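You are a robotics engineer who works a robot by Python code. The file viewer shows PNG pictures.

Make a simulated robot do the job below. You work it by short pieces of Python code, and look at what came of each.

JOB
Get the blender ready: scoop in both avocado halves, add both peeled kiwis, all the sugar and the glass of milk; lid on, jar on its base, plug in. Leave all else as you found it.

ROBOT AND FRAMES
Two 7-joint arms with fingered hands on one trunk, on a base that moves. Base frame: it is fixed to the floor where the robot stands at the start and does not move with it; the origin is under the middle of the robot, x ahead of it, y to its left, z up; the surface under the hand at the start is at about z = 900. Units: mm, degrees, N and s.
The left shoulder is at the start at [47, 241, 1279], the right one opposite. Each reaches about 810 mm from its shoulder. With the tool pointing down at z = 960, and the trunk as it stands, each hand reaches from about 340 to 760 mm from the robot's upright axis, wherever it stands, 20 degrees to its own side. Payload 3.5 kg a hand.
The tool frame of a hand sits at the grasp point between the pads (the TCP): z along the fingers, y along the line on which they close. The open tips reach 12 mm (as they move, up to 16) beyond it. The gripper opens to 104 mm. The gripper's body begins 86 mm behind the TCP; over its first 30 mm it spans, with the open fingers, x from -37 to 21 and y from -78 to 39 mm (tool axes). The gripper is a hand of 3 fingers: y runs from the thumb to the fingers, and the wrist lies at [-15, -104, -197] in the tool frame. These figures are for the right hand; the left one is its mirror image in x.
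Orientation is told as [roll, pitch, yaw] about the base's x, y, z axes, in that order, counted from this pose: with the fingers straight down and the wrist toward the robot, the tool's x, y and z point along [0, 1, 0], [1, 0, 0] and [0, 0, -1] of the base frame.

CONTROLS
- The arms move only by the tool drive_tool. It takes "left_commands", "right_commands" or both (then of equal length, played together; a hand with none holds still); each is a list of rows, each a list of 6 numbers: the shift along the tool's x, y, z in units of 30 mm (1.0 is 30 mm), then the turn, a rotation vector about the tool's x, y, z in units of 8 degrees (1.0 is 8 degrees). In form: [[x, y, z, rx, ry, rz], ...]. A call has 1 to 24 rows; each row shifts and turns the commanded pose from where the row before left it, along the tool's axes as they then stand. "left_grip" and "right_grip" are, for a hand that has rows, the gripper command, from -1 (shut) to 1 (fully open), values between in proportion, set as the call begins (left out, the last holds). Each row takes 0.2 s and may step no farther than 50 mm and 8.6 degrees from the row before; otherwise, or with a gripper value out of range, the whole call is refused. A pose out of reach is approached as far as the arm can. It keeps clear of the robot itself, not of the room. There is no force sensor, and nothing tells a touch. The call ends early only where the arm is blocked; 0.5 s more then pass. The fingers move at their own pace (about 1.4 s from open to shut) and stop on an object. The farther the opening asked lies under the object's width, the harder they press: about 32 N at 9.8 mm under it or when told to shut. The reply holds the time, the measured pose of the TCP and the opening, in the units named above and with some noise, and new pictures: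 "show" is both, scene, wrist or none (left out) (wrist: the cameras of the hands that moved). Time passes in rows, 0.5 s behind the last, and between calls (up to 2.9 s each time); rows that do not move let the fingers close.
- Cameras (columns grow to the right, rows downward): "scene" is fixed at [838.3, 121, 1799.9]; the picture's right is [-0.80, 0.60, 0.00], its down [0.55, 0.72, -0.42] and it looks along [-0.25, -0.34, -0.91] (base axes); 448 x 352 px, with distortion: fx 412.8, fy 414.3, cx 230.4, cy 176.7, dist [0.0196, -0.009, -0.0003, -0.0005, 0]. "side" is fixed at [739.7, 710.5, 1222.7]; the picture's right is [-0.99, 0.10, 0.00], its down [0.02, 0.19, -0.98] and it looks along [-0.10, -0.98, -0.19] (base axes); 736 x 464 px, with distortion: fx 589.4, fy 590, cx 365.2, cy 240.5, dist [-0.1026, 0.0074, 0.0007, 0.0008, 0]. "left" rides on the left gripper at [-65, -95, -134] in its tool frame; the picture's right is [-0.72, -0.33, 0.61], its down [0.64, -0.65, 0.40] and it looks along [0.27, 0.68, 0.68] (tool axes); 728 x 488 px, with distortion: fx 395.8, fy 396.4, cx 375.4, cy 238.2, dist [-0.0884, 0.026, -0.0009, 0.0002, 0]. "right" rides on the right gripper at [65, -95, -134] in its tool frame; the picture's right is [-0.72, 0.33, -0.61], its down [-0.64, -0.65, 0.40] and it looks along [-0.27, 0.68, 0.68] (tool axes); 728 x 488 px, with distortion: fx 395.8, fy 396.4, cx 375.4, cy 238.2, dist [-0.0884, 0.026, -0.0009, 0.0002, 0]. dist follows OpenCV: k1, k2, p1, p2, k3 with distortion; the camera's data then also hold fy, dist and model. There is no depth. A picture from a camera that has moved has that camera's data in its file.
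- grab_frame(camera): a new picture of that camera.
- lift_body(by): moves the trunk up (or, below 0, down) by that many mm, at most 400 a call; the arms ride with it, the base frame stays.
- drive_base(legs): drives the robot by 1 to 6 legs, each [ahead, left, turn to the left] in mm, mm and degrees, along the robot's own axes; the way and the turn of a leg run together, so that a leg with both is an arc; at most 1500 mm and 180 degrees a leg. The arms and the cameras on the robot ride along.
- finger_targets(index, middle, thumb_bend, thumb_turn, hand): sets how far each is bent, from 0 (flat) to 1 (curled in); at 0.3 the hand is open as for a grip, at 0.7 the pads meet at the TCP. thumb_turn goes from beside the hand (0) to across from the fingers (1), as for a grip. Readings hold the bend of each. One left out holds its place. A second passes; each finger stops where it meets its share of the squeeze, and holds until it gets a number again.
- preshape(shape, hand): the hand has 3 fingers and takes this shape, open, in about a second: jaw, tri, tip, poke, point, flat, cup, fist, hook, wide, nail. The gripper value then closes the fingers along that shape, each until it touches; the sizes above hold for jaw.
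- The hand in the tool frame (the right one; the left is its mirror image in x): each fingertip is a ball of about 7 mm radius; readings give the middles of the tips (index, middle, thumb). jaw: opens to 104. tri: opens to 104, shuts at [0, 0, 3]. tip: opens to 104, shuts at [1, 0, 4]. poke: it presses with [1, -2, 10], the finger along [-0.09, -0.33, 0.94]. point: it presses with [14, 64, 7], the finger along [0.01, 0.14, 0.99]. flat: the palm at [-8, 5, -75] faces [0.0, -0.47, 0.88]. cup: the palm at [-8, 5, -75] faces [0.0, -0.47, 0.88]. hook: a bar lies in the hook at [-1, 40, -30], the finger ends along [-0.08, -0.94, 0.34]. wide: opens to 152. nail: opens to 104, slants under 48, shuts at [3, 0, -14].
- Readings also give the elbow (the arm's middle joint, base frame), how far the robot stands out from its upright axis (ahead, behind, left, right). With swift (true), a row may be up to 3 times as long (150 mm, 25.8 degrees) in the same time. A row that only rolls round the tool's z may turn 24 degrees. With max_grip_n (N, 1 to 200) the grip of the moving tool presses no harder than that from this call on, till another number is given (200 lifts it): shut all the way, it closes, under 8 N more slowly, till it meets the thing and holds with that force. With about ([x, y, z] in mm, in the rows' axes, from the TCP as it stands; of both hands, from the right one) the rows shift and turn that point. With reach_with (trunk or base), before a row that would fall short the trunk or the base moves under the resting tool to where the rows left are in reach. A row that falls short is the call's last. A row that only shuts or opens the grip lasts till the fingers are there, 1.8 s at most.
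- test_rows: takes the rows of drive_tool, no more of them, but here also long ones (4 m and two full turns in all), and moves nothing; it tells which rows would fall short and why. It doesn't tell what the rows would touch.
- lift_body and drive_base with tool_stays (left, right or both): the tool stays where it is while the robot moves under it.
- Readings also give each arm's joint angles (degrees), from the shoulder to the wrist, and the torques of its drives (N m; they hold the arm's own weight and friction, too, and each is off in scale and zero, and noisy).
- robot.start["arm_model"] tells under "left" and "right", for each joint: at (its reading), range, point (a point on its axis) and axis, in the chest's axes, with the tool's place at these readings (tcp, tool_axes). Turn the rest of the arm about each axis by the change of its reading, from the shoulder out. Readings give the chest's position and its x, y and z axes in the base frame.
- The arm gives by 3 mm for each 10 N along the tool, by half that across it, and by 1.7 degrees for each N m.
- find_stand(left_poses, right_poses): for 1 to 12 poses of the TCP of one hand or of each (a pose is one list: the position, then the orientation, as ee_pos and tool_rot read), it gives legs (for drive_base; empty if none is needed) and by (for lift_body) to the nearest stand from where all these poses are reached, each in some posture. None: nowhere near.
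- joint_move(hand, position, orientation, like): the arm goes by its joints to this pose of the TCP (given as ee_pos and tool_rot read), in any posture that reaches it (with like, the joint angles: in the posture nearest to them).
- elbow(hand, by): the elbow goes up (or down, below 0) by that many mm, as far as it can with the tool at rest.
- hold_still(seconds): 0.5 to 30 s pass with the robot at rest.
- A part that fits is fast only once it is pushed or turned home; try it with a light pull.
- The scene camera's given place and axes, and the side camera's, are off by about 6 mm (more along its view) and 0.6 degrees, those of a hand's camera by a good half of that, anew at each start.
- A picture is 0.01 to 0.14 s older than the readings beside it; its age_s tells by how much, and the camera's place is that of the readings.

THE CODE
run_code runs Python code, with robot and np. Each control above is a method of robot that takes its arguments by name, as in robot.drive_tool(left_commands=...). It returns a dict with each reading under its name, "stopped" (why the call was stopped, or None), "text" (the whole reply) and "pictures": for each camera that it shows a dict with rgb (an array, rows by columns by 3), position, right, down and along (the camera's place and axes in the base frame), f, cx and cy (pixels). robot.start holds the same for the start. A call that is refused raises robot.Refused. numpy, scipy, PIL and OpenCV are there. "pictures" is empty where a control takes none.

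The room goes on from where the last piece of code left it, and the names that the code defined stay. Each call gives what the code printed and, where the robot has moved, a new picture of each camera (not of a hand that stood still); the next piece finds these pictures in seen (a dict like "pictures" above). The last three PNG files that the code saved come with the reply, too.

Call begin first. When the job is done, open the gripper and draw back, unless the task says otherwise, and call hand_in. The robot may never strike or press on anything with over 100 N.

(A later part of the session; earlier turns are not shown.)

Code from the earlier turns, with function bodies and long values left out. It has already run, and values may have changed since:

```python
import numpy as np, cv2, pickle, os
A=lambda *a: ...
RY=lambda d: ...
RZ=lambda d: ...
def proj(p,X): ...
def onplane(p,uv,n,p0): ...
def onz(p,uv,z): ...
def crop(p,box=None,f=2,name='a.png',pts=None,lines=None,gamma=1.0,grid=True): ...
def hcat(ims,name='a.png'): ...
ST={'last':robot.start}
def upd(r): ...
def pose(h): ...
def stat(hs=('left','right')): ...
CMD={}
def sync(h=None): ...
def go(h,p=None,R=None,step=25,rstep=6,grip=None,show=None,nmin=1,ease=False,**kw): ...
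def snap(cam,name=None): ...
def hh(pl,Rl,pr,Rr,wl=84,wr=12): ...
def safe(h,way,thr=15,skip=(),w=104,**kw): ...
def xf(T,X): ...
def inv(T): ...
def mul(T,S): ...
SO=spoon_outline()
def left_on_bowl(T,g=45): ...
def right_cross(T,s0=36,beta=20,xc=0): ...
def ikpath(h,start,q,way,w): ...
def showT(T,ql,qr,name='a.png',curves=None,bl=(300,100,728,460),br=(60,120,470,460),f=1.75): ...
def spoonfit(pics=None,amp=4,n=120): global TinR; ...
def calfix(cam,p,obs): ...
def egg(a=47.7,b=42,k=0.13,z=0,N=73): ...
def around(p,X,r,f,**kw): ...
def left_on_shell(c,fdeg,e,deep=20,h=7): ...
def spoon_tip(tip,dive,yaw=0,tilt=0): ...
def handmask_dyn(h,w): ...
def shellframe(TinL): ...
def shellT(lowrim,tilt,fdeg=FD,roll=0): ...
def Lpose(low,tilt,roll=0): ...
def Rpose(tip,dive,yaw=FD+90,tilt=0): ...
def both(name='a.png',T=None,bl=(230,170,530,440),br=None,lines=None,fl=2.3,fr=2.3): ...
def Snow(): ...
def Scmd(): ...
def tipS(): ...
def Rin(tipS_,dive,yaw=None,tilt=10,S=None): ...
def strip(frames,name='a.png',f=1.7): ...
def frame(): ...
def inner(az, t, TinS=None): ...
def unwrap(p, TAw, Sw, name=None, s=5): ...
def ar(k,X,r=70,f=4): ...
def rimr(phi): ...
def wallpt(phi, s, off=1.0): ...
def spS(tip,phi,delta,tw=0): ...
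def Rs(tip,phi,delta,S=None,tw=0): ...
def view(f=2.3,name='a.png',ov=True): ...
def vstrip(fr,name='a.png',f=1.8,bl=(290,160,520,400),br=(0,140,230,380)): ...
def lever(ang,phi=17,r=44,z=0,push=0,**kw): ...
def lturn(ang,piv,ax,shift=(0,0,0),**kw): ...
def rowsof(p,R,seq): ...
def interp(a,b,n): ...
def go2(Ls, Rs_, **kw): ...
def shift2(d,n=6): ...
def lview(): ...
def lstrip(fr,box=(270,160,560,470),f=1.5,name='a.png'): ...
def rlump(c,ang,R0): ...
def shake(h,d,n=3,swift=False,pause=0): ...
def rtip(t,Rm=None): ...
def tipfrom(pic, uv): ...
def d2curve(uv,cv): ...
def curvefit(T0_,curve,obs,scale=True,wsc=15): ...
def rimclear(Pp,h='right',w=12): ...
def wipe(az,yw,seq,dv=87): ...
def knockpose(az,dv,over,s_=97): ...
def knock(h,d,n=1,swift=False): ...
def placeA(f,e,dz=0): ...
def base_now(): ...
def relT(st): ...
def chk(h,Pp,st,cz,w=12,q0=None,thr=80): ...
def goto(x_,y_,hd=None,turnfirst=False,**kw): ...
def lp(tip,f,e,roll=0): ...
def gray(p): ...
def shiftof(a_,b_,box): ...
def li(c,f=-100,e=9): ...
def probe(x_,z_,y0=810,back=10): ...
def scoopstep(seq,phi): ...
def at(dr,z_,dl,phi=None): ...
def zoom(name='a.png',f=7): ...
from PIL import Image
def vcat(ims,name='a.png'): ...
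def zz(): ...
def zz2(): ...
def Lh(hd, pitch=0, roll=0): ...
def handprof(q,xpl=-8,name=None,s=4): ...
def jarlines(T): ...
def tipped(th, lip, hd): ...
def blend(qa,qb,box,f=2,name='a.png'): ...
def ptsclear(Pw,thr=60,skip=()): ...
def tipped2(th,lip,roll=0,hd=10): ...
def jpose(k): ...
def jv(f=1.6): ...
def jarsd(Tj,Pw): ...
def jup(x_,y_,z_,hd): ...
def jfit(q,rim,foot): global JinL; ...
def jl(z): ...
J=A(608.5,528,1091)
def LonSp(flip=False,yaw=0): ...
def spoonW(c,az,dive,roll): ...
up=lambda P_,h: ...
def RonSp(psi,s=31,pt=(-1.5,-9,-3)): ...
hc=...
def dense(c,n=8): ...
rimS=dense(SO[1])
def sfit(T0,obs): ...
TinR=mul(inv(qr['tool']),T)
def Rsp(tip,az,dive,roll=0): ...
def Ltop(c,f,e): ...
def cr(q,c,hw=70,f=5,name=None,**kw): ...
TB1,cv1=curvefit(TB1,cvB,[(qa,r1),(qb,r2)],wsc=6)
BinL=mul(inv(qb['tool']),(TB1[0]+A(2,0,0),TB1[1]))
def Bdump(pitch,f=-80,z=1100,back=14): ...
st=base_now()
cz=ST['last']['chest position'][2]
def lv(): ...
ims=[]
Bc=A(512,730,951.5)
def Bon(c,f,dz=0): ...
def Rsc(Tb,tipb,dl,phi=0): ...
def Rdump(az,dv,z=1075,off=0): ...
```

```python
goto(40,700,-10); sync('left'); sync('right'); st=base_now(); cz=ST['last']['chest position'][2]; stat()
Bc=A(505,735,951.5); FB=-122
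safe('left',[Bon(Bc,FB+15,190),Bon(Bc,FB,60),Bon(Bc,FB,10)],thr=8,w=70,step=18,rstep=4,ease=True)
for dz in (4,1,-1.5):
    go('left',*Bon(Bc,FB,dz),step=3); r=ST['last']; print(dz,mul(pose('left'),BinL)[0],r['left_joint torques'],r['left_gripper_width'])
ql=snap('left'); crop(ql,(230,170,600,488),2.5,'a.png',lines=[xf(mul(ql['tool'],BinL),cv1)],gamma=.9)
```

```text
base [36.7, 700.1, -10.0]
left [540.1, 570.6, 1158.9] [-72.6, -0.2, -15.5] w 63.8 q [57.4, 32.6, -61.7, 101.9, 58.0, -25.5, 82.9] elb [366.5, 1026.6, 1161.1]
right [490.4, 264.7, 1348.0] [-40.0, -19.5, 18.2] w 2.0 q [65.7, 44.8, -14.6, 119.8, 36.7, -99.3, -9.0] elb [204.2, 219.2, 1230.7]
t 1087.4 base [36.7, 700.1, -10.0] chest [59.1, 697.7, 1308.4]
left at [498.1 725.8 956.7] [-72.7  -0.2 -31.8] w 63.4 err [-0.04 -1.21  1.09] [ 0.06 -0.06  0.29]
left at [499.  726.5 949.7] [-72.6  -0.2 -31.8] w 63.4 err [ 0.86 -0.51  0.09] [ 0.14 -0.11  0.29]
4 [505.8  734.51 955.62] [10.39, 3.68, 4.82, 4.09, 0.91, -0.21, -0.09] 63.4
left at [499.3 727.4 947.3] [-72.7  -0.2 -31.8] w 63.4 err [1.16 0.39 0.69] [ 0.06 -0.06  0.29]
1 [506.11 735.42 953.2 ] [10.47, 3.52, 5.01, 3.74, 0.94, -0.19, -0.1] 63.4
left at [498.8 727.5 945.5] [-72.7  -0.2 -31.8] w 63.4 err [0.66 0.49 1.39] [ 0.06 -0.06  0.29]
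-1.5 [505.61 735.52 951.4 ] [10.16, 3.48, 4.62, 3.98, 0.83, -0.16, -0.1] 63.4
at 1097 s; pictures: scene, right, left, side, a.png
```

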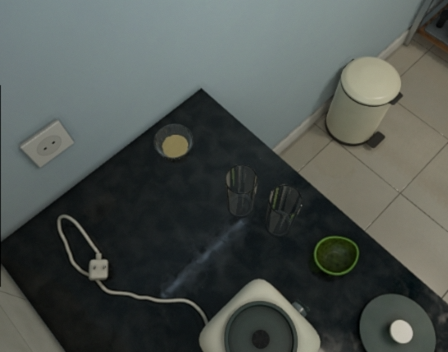

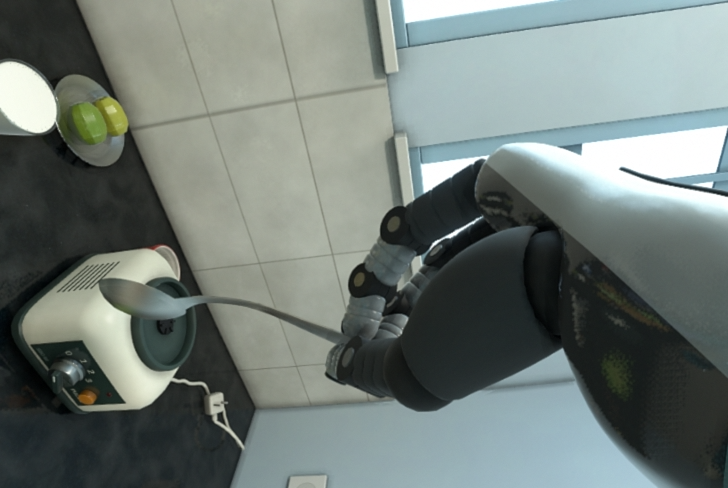

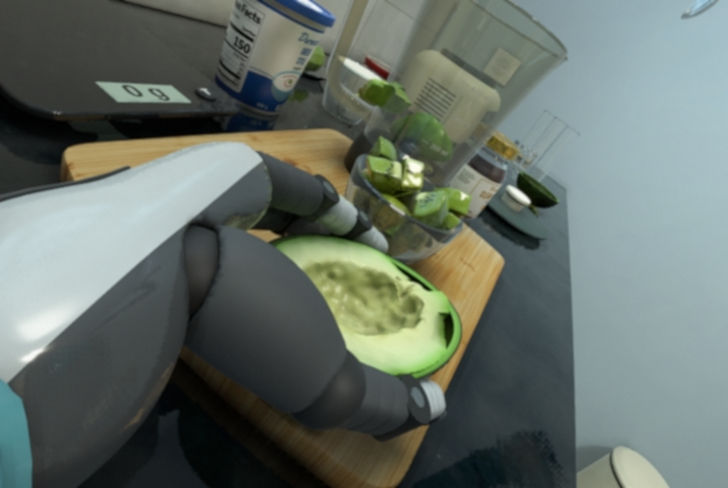

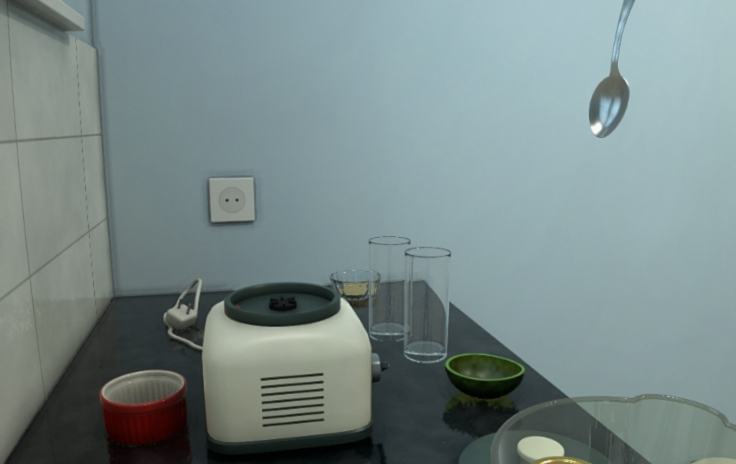

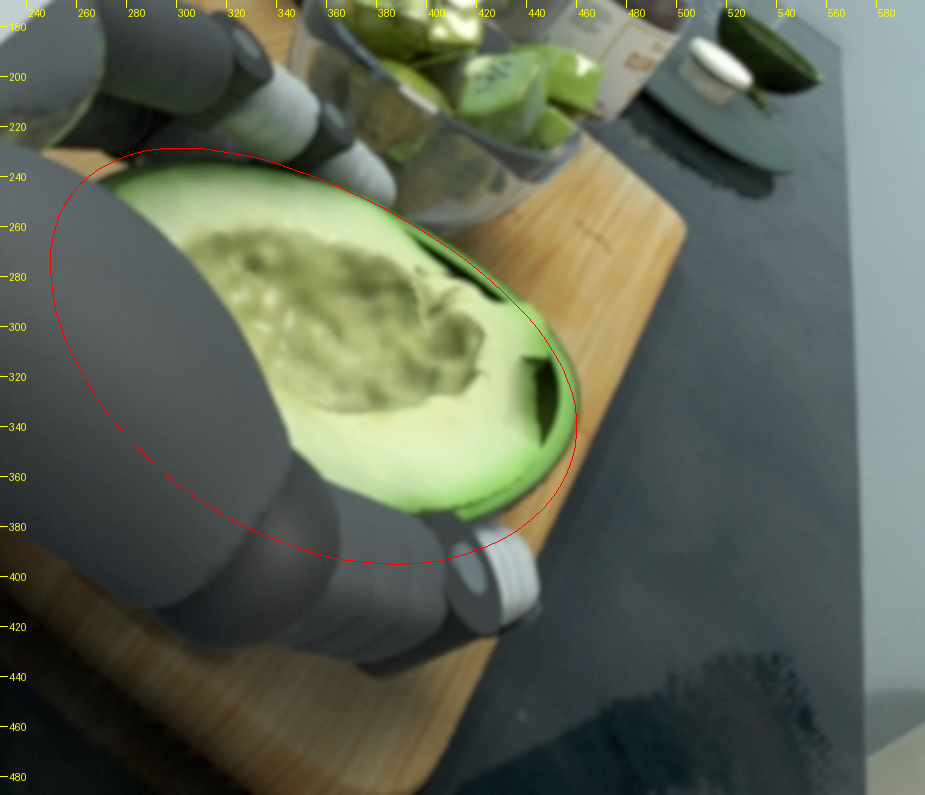

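```python
for dz in (-3.5,-5.5):
    go('left',*Bon(Bc,FB,dz),step=3); r=ST['last']; print(dz,mul(pose('left'),BinL)[0],r['left_joint torques'],r['left_gripper_width'])
Tb=(Bc,RZ(FB))
pr=Rsc(Tb,(42,0,22),95)
safe('right',[(A(500,420,1290),CMD['right'][1]),(A(480,640,1230),pr[1]),pr],thr=15,w=10,step=20,rstep=4,ease=True)
stat('right')
qr=snap('right'); ql=snap('left'); ln=[xf(mul(qr['tool'],TinR),c) for c in SO]
hcat([crop(ql,(300,150,640,420),2.2,None,lines=ln),crop(qr,(0,160,340,430),2.2,None,lines=ln)],'a.png')
```

```text
left at [497.  726.6 944.4] [-72.7  -0.3 -31.8] w 63.2 err [-1.14 -0.41  2.29] [ 0.01 -0.14  0.29]
-3.5 [503.8  734.62 950.31] [8.98, 3.78, 4.16, 2.88, 0.31, 0.07, -0.16] 63.2
left at [498.4 726.6 942.2] [-72.7  -0.3 -31.9] w 63.5 err [ 0.26 -0.41  2.09] [ 0.01 -0.14  0.19]
-5.5 [505.22 734.61 948.11] [7.88, 4.71, 3.41, 1.75, -0.03, 0.05, -0.19] 63.5
right at [ 499.1  713.  1111.2] [-45.1   0.4  44.9] w 2.1 err [-1.81 -2.49  0.26] [-0.16  0.1   0.07]
right [499.1, 713.0, 1111.2] [-45.1, 0.4, 44.9] w 2.1 q [85.0, -3.5, -91.9, 102.3, 26.2, -93.9, 32.9] elb [336.5, 451.7, 1263.1]
t 1107.6 base [36.6, 700.1, -10.0] chest [59.6, 697.0, 1309.2]
at 1108 s; pictures: scene, right, left, side, a.png
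```

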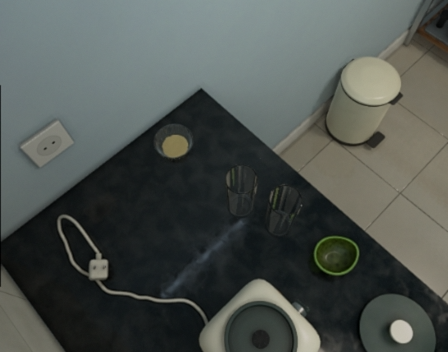

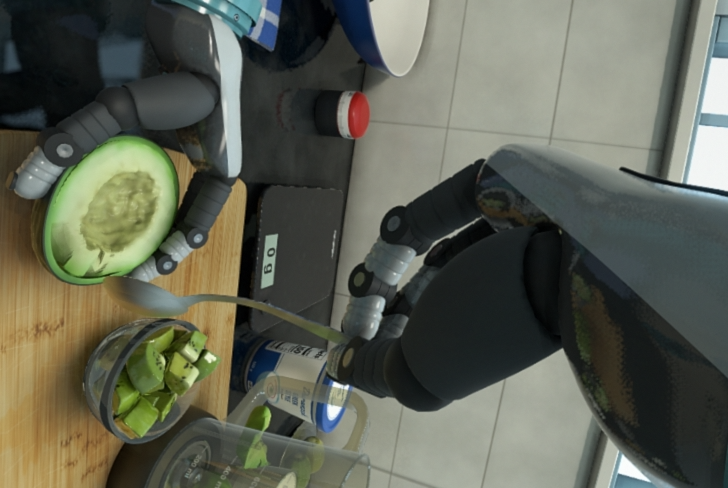

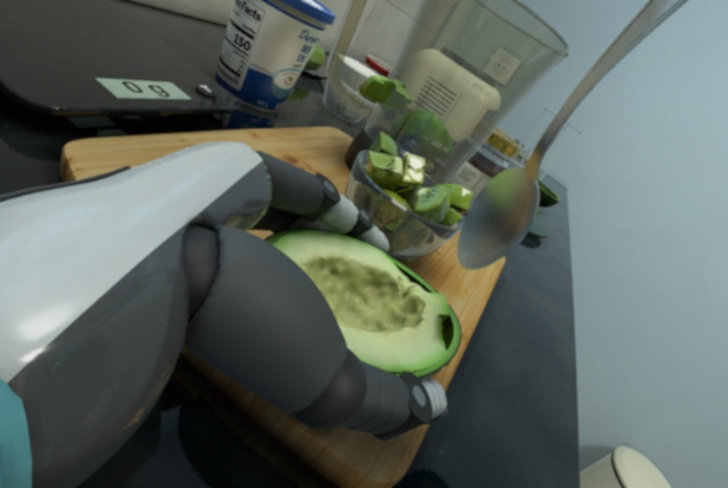

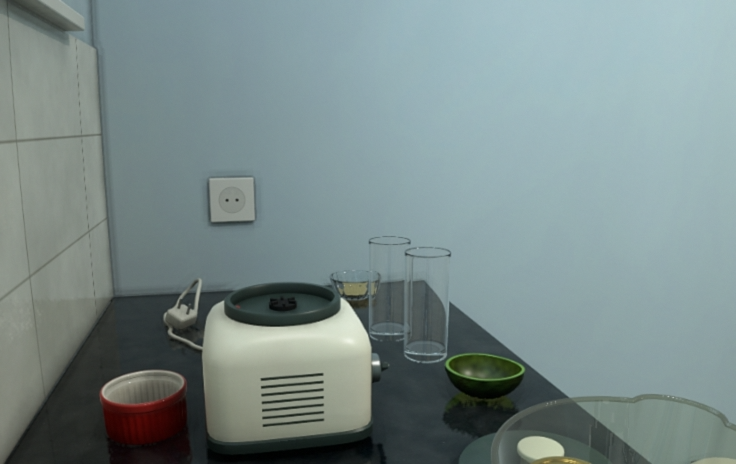

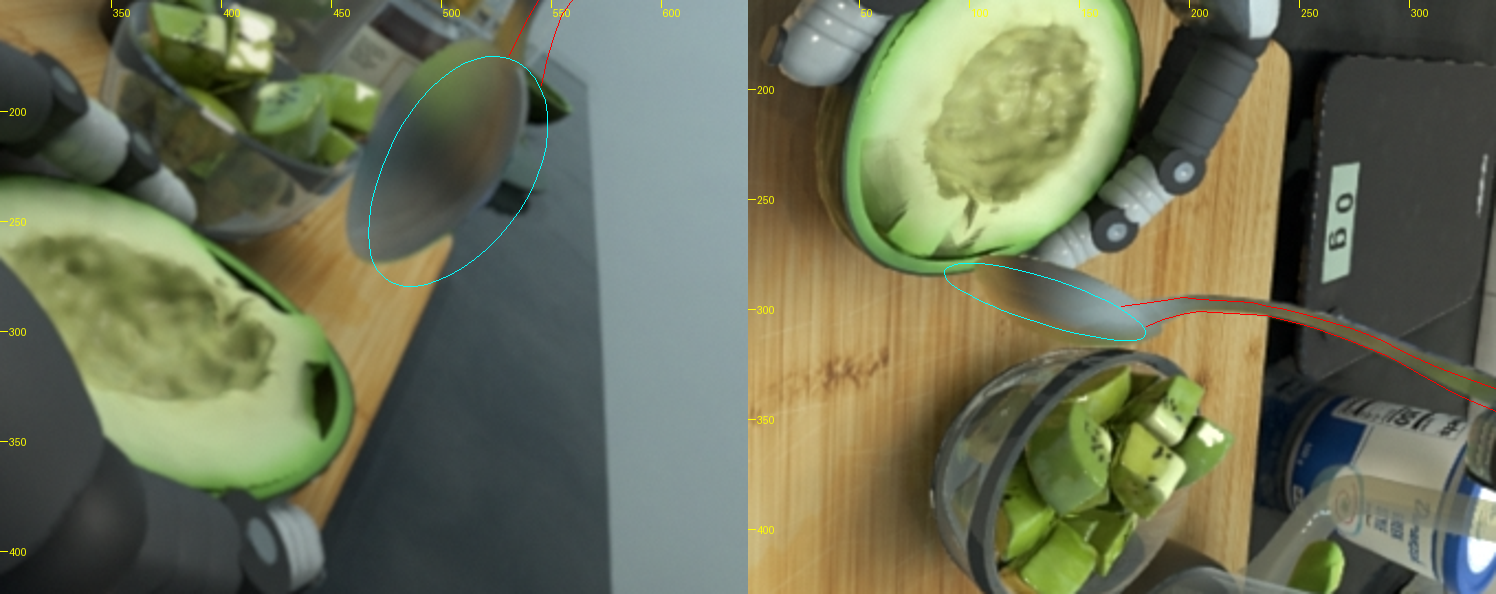

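```python
T=sfit(mul(qr['tool'],TinR),[(ql,rimS,[(457,255),(459,238),(468,212),(483,188),(503,171),(520,168),(539,196),(535,222),(520,243),(498,261),(478,268),(464,265)]),
 (ql,hc,[(536,157),(548,135),(570,106),(600,70),(640,28)]),
 (qr,rimS,[(101,282),(108,277),(125,277),(145,283),(165,292)]),
 (qr,hc,[(205,297),(230,299),(255,305),(285,317),(315,329),(335,336)])])
TinR=mul(inv(qr['tool']),T); print('tip',xf(TinR,A(168,0,7.7))[0],'axis',TinR[1][:,0],'normal',TinR[1][:,2],'handle pt',xf(TinR,A(27,0,3.6))[0]); qref=qr
rr=[(43,245),(45,215),(56,185),(80,158),(105,139),(135,135),(162,146),(177,175),(177,205),(165,240),(145,263),(80,283),(60,277),(48,262)]
rl=[(272,239),(290,231),(320,229),(350,235),(385,251),(412,270),(440,293),(455,315),(461,336),(455,356),(438,370),(420,376)]
Tb,cvb=curvefit((Bc,RZ(FB)),cv1,[(qr,rr),(ql,rl)],wsc=2); print(Tb, cvb.max(0))
ln=[xf(T,c) for c in SO]+[xf(Tb,cvb)]
hcat([crop(ql,(260,150,600,420),2.2,None,lines=ln),crop(qr,(0,110,340,380),2.2,None,lines=ln)],'a.png')
for uv in ((447,320),(447,345),(452,330),(440,298)): print(uv,xf(inv(Tb),onplane(ql,uv,Tb[0],Tb[1][:,2]))[0].round(1))
```

```text
[ 3.6  0.3  0.7 -0.1 -2.8 -2.4] 0.99
tip [ 94.95 -18.85  98.82] axis [ 0.67 -0.05  0.74] normal [ 0.17  0.98 -0.09] handle pt [ -0.06 -15.93  -5.4 ]
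rms 0.99 scale [0.92 0.91]
(array([503.61, 737.46, 953.58]), array([[-0.62,  0.78,  0.  ],
       [-0.78, -0.62, -0.02],
       [-0.01, -0.02,  1.  ]])) [46.11 38.52  0.  ]
(447, 320) [1054.1  843.4 -729.8]
(447, 345) [1027.7  736.6 -764.2]
(452, 330) [1057.   791.9 -731.3]
(440, 298) [1059.   957.7 -715.3]
at 1108 s; pictures: a.png
```

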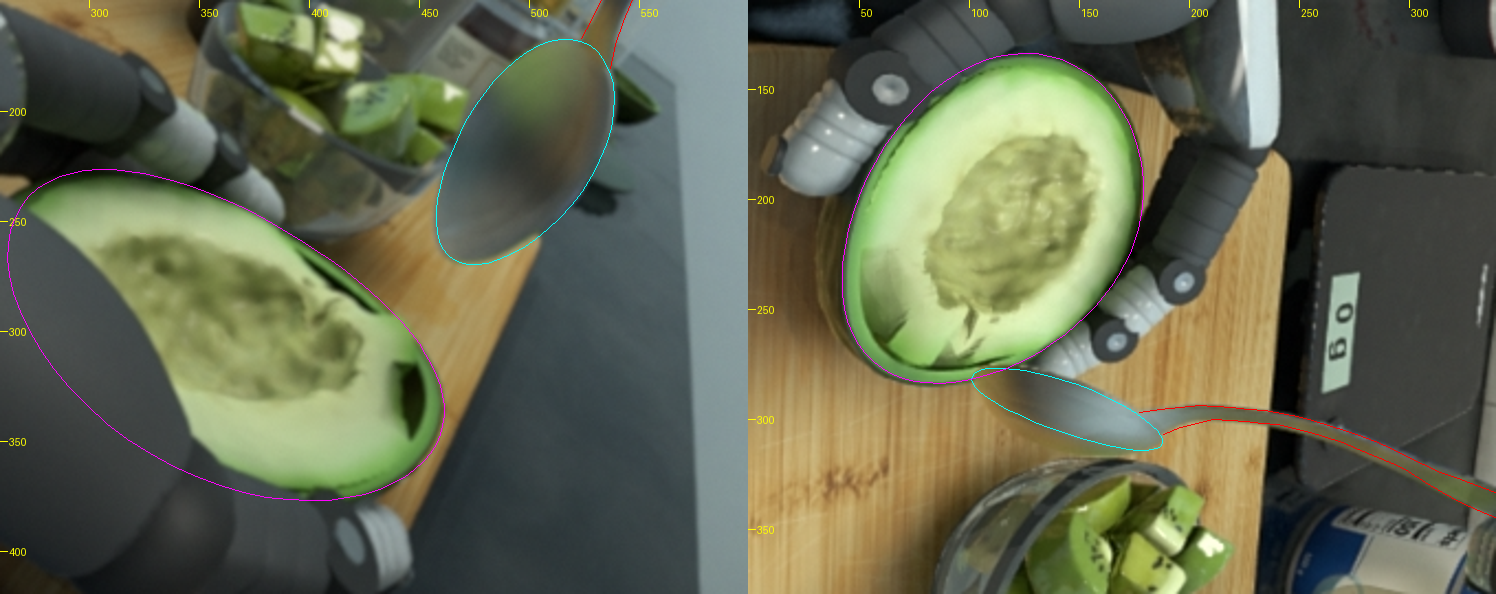

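```python
for uv in ((447,320),(447,345),(452,330),(440,298),(432,287)): print(uv,xf(inv(Tb),onz(ql,uv,953))[0].round(1))
for uv in ((55,258),(65,270),(80,276)): print(uv,xf(inv(Tb),onz(qr,uv,953))[0].round(1))
def tipB(): return xf(mul(inv(Tb),mul(pose('right'),TinR)),A(168,0,7.7))[0].round(1)
def sc(tb,dl,phi=0,step=3,rstep=2,**kw):
    go('right',*Rsc(Tb,tb,dl,phi),step=step,rstep=rstep,**kw); r=ST['last']; print('   tip',tipB(),'R',r['right_joint torques'],'L',r['left_joint torques'],r['left_gripper_width'])
def zz3(f=2):
    ql=snap('left'); qr=snap('right'); c=proj(qr,xf(Tb,A(10,0,0)))[0]; x0=np.clip(c[0]-130,0,400); y0=np.clip(c[1]-100,0,280)
    a=crop(ql,(250,195,550,405),f,None,gamma=1); b=crop(qr,(x0,y0,x0+300,y0+210),f,None,gamma=1)
    im=Image.new('RGB',(a.width+b.width,a.height)); im.paste(a,(0,0)); im.paste(b,(a.width,0)); return im
sc((41.5,-4,4),97,-4,step=6)
zz3(2.5).save('a.png')
```

```text
(447, 320) [38.4 -4.5 -0.1]
(447, 345) [ 31.2 -19.2  -0.4]
(452, 330) [ 38.6 -10.1  -0.2]
(440, 298) [40.7  9.5  0.1]
(432, 287) [38.7 16.2  0.2]
(55, 258) [41.  -6.8 -0.1]
(65, 270) [42.1  1.8  0. ]
(80, 276) [39.4 10.6  0.1]
right at [ 497.9  719.8 1092.8] [-42.2   4.   36.7] w 2.1 err [-0.85 -0.81  0.16] [-0.25  0.42 -0.12]
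   tip [43.7 -4.6  4.4] R [11.66, -1.81, 5.11, 1.02, -0.57, -0.11, 0.05] L [8.53, 4.36, 3.49, 2.27, 0.06, 0.05, -0.13] 63.4
at 1109 s; pictures: scene, right, side, a.png
```

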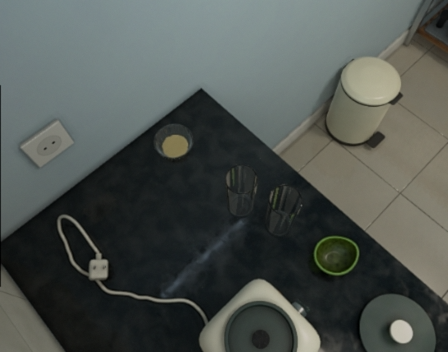

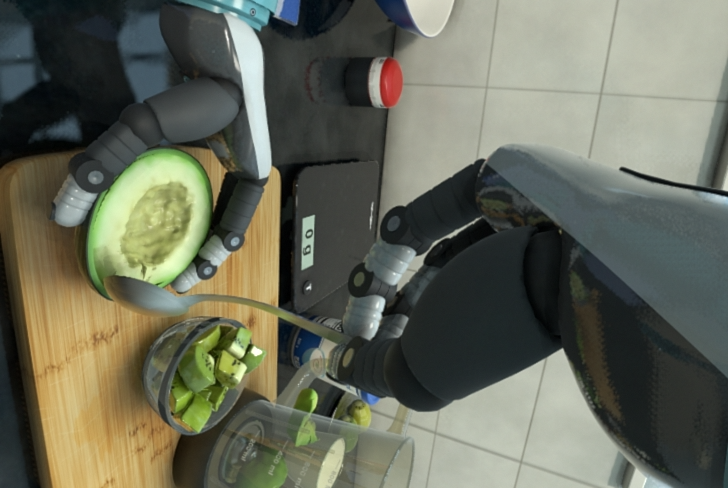

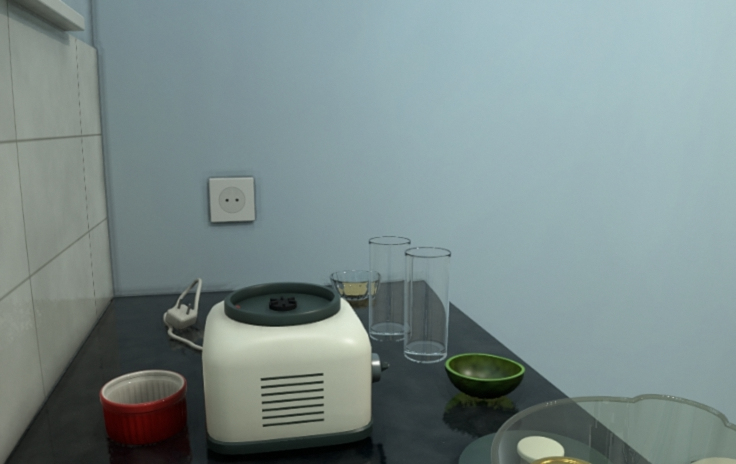

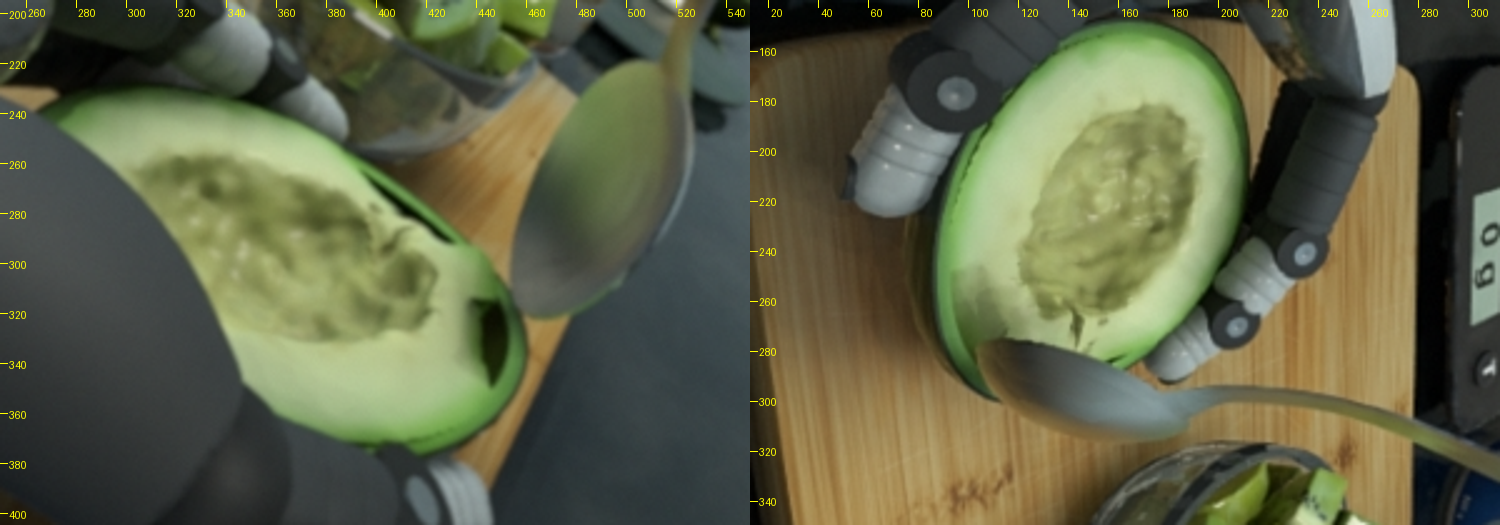

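```python
ims=[]
sc((38.3,-5,2),97,-5); sc((38.3,-5,-3),95,-5); ims.append(zz3())
sc((37,-5,-9),90,-5); ims.append(zz3())
sc((34,-4.5,-15),82,-5); ims.append(zz3())
vcat(ims)
```

```text
right at [ 500.4  723.2 1090.7] [-42.3   4.   35.9] w 2.1 err [ 0.18 -0.17  0.01] [-0.32  0.35  0.09]
   tip [39.4 -4.9  2.3] R [11.73, -1.51, 4.76, 0.95, -0.8, -0.09, 0.09] L [8.54, 4.8, 3.41, 2.45, 0.05, 0.06, -0.16] 63.4
right at [ 495.3  719.4 1085.4] [-42.    1.8  36. ] w 2.4 err [-1.65 -0.62 -1.12] [-0.24  0.11  0.2 ]
   tip [40.5 -5.7 -4. ] R [11.27, -1.32, 5.0, 0.86, -0.65, 0.02, -0.03] L [8.58, 4.61, 3.61, 2.52, 0.08, 0.13, -0.14] 63.4
right at [ 488.3  710.5 1081.9] [-40.9  -3.1  35.6] w 2.4 err [-1.21 -1.95  0.03] [-0.11  0.22 -0.1 ]
   tip [39.8 -5.  -8.9] R [10.05, -0.82, 3.67, 1.36, -0.44, 0.15, 0.14] L [8.38, 4.7, 3.61, 2.53, 0.13, 0.11, -0.1] 63.0
right at [ 477.   698.8 1078.6] [-39.5 -11.1  35.1] w 2.8 err [-1.48 -1.82  2.74] [-0.14  0.02 -0.29]
   tip [ 36.6  -4.4 -12.3] R [8.89, -1.13, 3.67, 1.46, -0.2, 0.25, 0.19] L [9.12, 5.26, 3.77, 2.61, 0.22, 0.12, 0.01] 62.9
at 1113 s; pictures: scene, right, side, a.png
```

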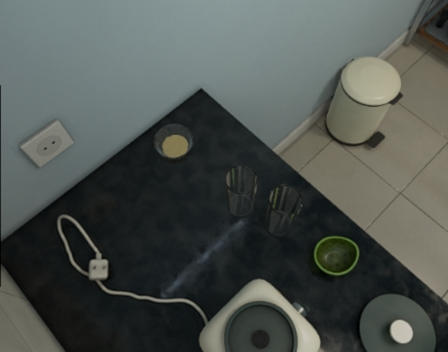

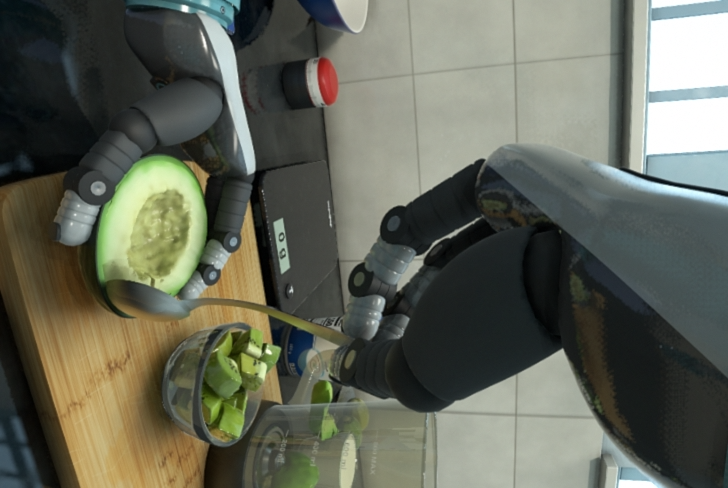

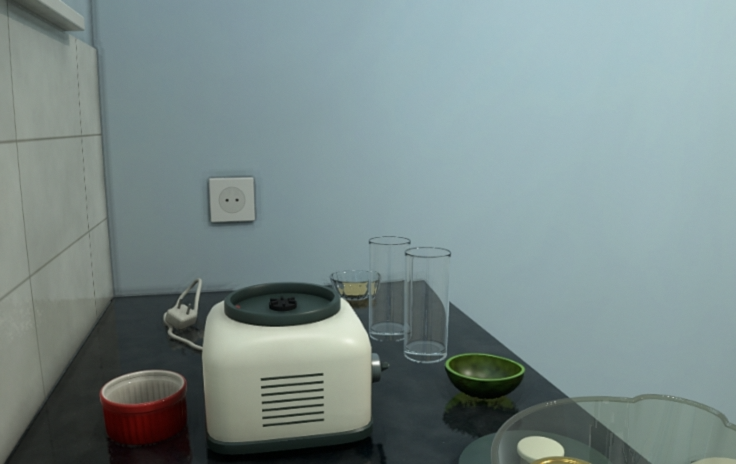

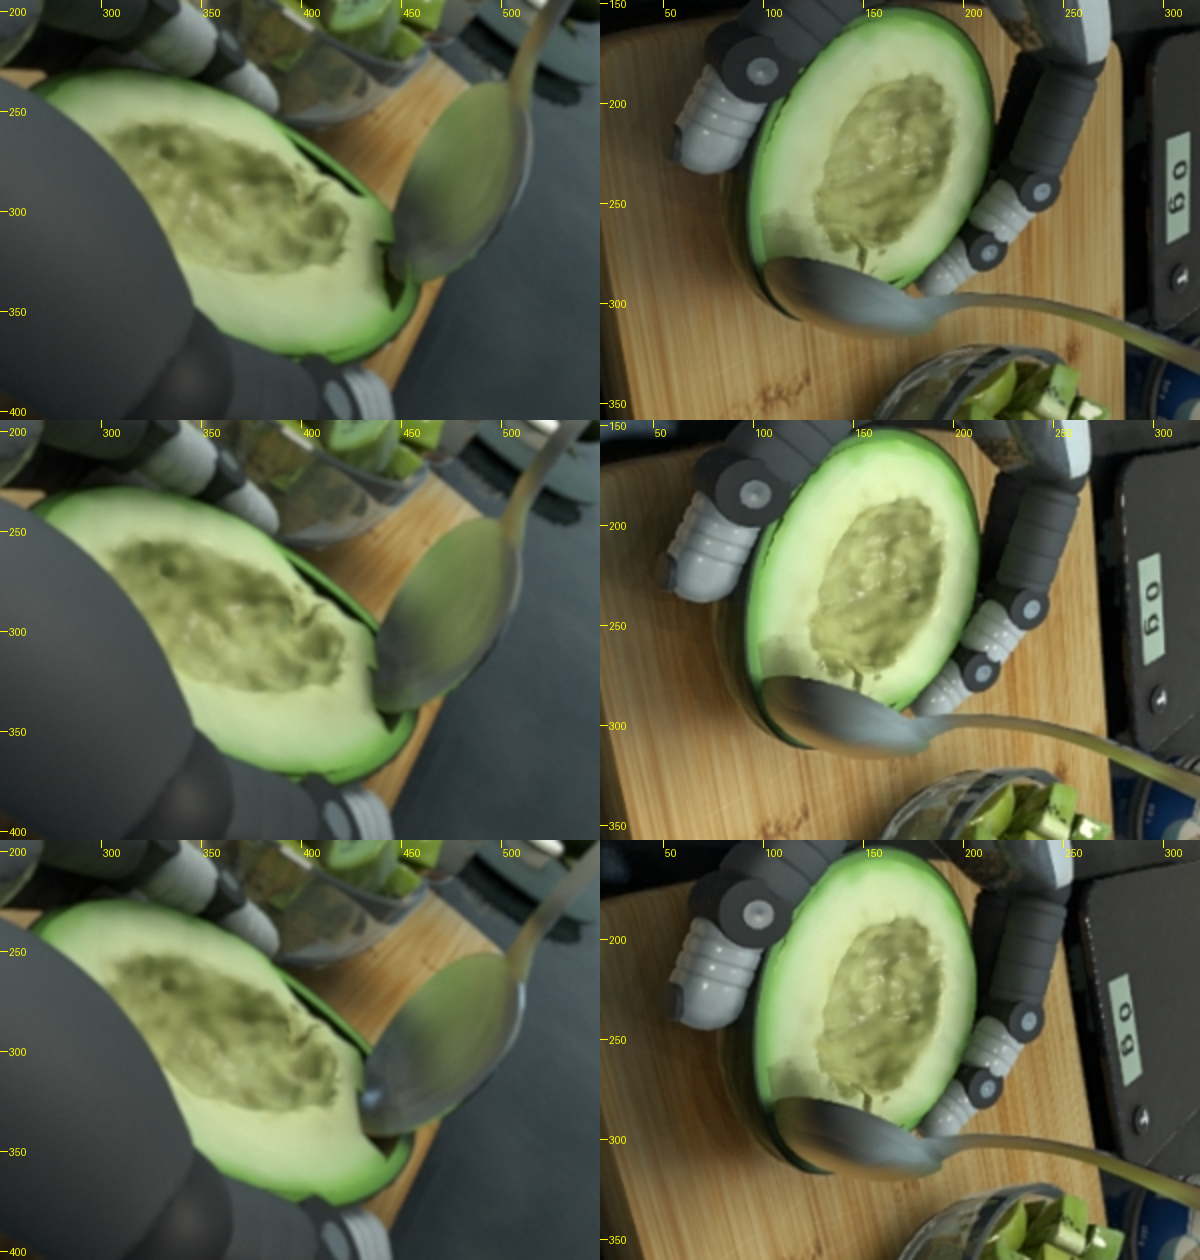

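```python
ims=[]
sc((33,-4.5,-19),80,-5); ims.append(zz3())
sc((31,-4,-23),77,-5); ims.append(zz3())
vcat(ims); print(ST['last']['right_fingertips'])
```

```text
right at [ 474.8  696.3 1072.7] [-39.3 -13.   35. ] w 2.9 err [-0.98 -1.7   1.25] [-0.33 -0.04 -0.32]
   tip [ 35.4  -3.6 -17.8] R [8.85, -1.0, 3.29, 1.43, -0.16, 0.2, 0.19] L [9.05, 5.56, 4.06, 2.31, 0.24, 0.16, -0.04] 62.7
right at [ 472.3  691.7 1067.9] [-38.6 -15.9  35. ] w 3.1 err [-0.15 -2.45  1.39] [-0.28  0.05 -0.1 ]
   tip [ 33.6  -2.2 -21.7] R [8.81, -0.96, 3.27, 1.35, -0.12, 0.23, 0.19] L [9.3, 5.46, 4.12, 2.27, 0.33, 0.16, -0.07] 62.7
[[5.6, -7.9, -8.0], [-9.6, -8.8, -8.2], [-3.5, -19.0, 3.2]]
at 1115 s; pictures: scene, right, side, a.png
```

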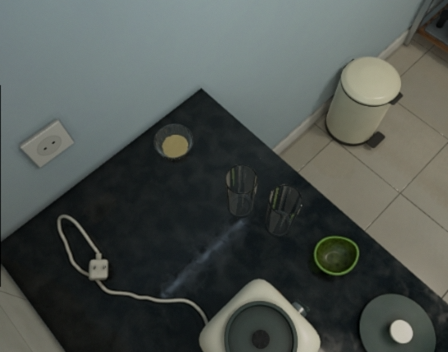

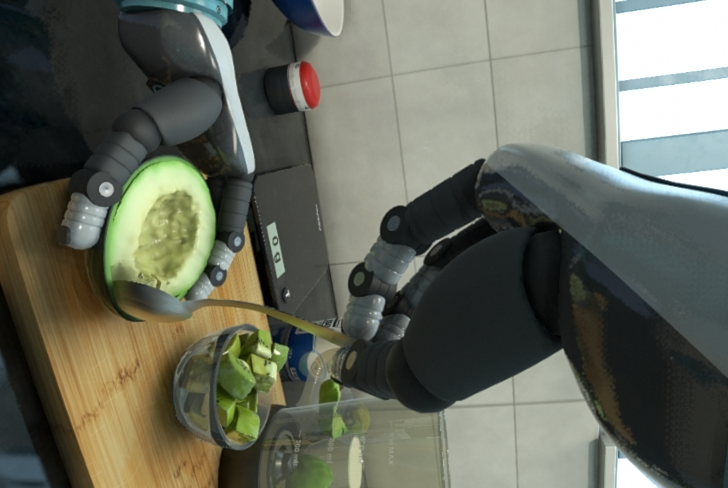

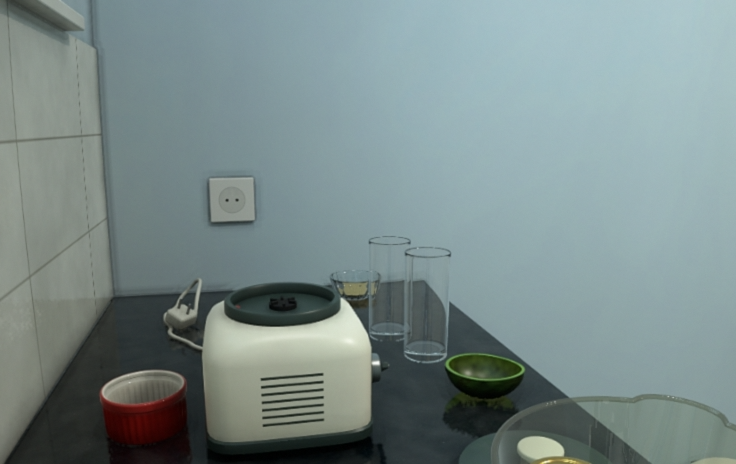

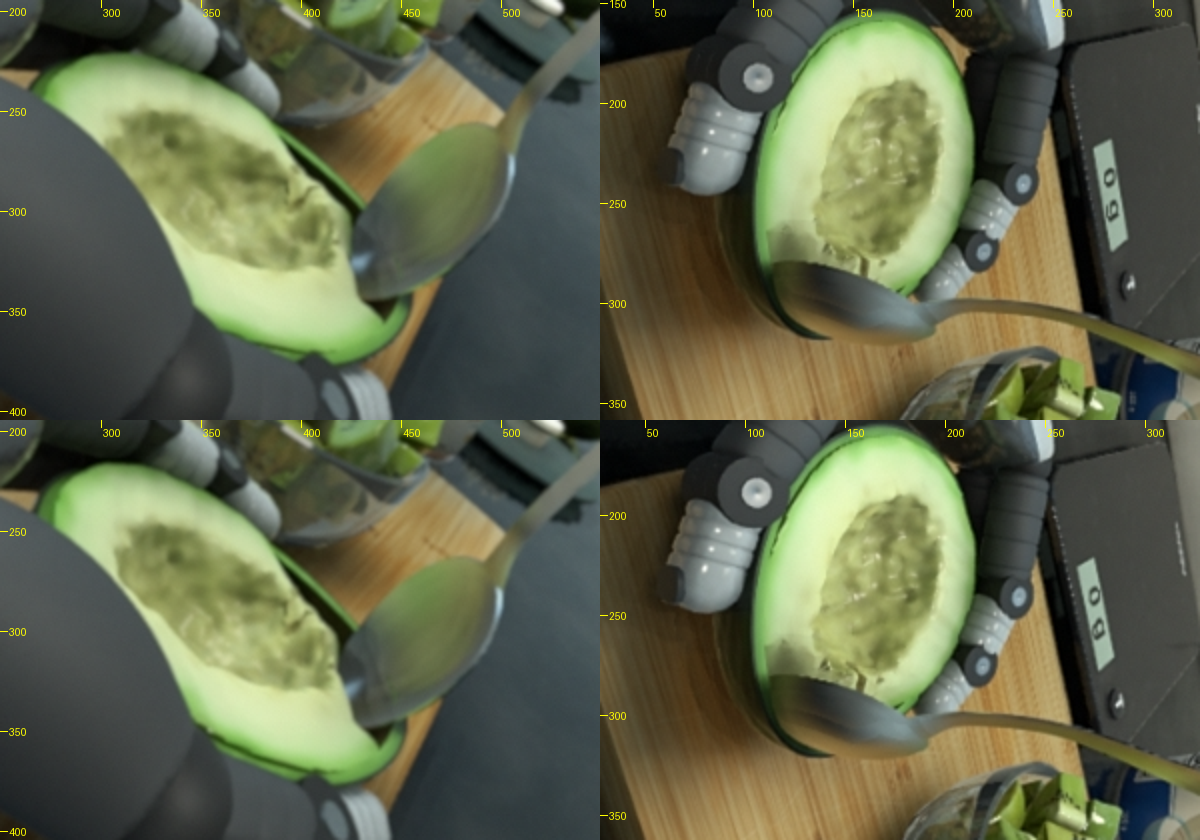

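```python
qr=snap('right'); ql=snap('left'); ln=[xf(mul(qr['tool'],TinR),c) for c in SO]+[xf(Tb,cvb)]
hcat([crop(ql,(330,220,530,400),3.8,None,lines=ln,gamma=.8),crop(qr,(70,170,270,350),3.8,None,lines=ln,gamma=.7)],'a.png')
```

```text
at 1115 s; pictures: a.png
```

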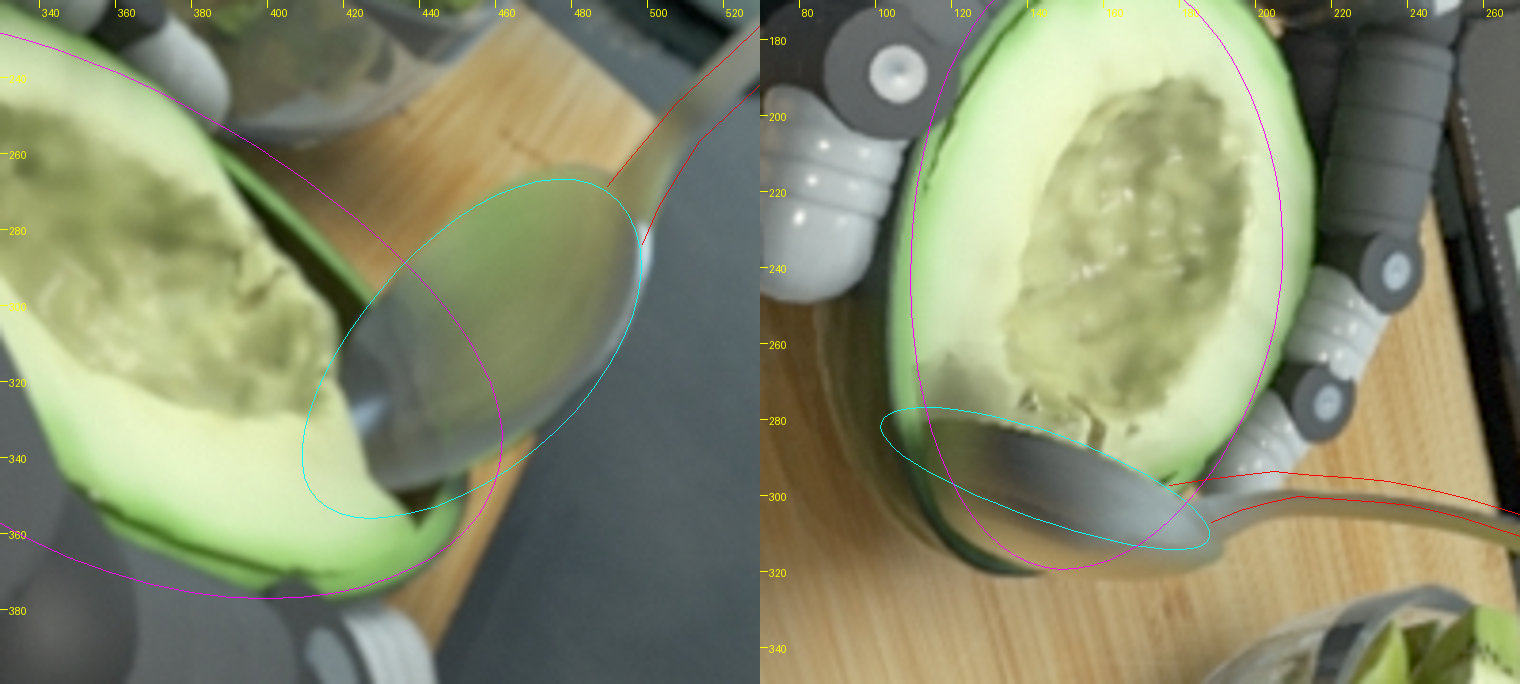

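```python
ims=[]
sc((28,-4,-22),67,-5); ims.append(zz3())
sc((24,-3.5,-23),58,-5); ims.append(zz3())
sc((20,-3,-25),54,-5); ims.append(zz3())
vcat(ims); print(ST['last']['right_fingertips'])
```

```text
right at [ 458.5  678.4 1062.4] [-36.2 -25.7  34. ] w 3.1 err [ 0.32 -1.19  0.73] [-0.13  0.13 -0.09]
   tip [ 29.1  -3.  -21.4] R [9.04, -1.0, 3.56, 2.35, -0.49, 0.25, 0.2] L [9.44, 4.18, 3.73, 2.89, 0.44, -0.11, 0.0] 62.3
right at [ 452.   673.5 1056.7] [-35.1 -29.6  33.3] w 3.1 err [4.71 5.38 4.67] [-3.67  3.63 -0.11]
   tip [ 28.   -4.2 -23.6] R [8.87, -1.28, 3.37, 1.9, -0.45, 0.33, 0.19] L [9.65, 3.46, 3.78, 3.77, 0.66, -0.31, 0.02] 61.7
!! off [ 7.64  8.52 11.36] [-6.57  6.39 -0.04]
4.8, 121.9, -12.7, -100.4, 64.4]
right_joint torques: [8.75, -1.53, 3.65, 1.86, -0.43, 0.24, 0.25]
right_elbow: [304.5, 386.1, 1180.8]
right hand out of reach, approached as far as the arm can: row 1 (row 1: the arm would meet the robot's body; short by 3.0 mm and 1.0 degrees)
right joints allow a turn about the tool's z of: [0.0, -200.0]
trunk travel left (down, up): [-402.0, 352.0]
robot x, y, heading: [36.7, 700.1, -10.0]
stands out: [526.0, 240.0, 474.0, 331.0]
chest position: [60.4, 698.1, 1308.6]
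chest axes: [[0.983, -0.1736, -0.0603], [0.1739, 0.9848, 0.0001], [0.0594, -0.0106, 0.9982]]
   tip [ 28.   -4.2 -23.7] R [8.75, -1.53, 3.65, 1.86, -0.43, 0.24, 0.25] L [9.54, 3.34, 3.89, 3.81, 0.67, -0.34, 0.02] 61.6
[[5.6, -7.9, -8.0], [-9.6, -8.8, -8.2], [-3.5, -19.0, 3.2]]
at 1119 s; pictures: scene, right, side, a.png
```

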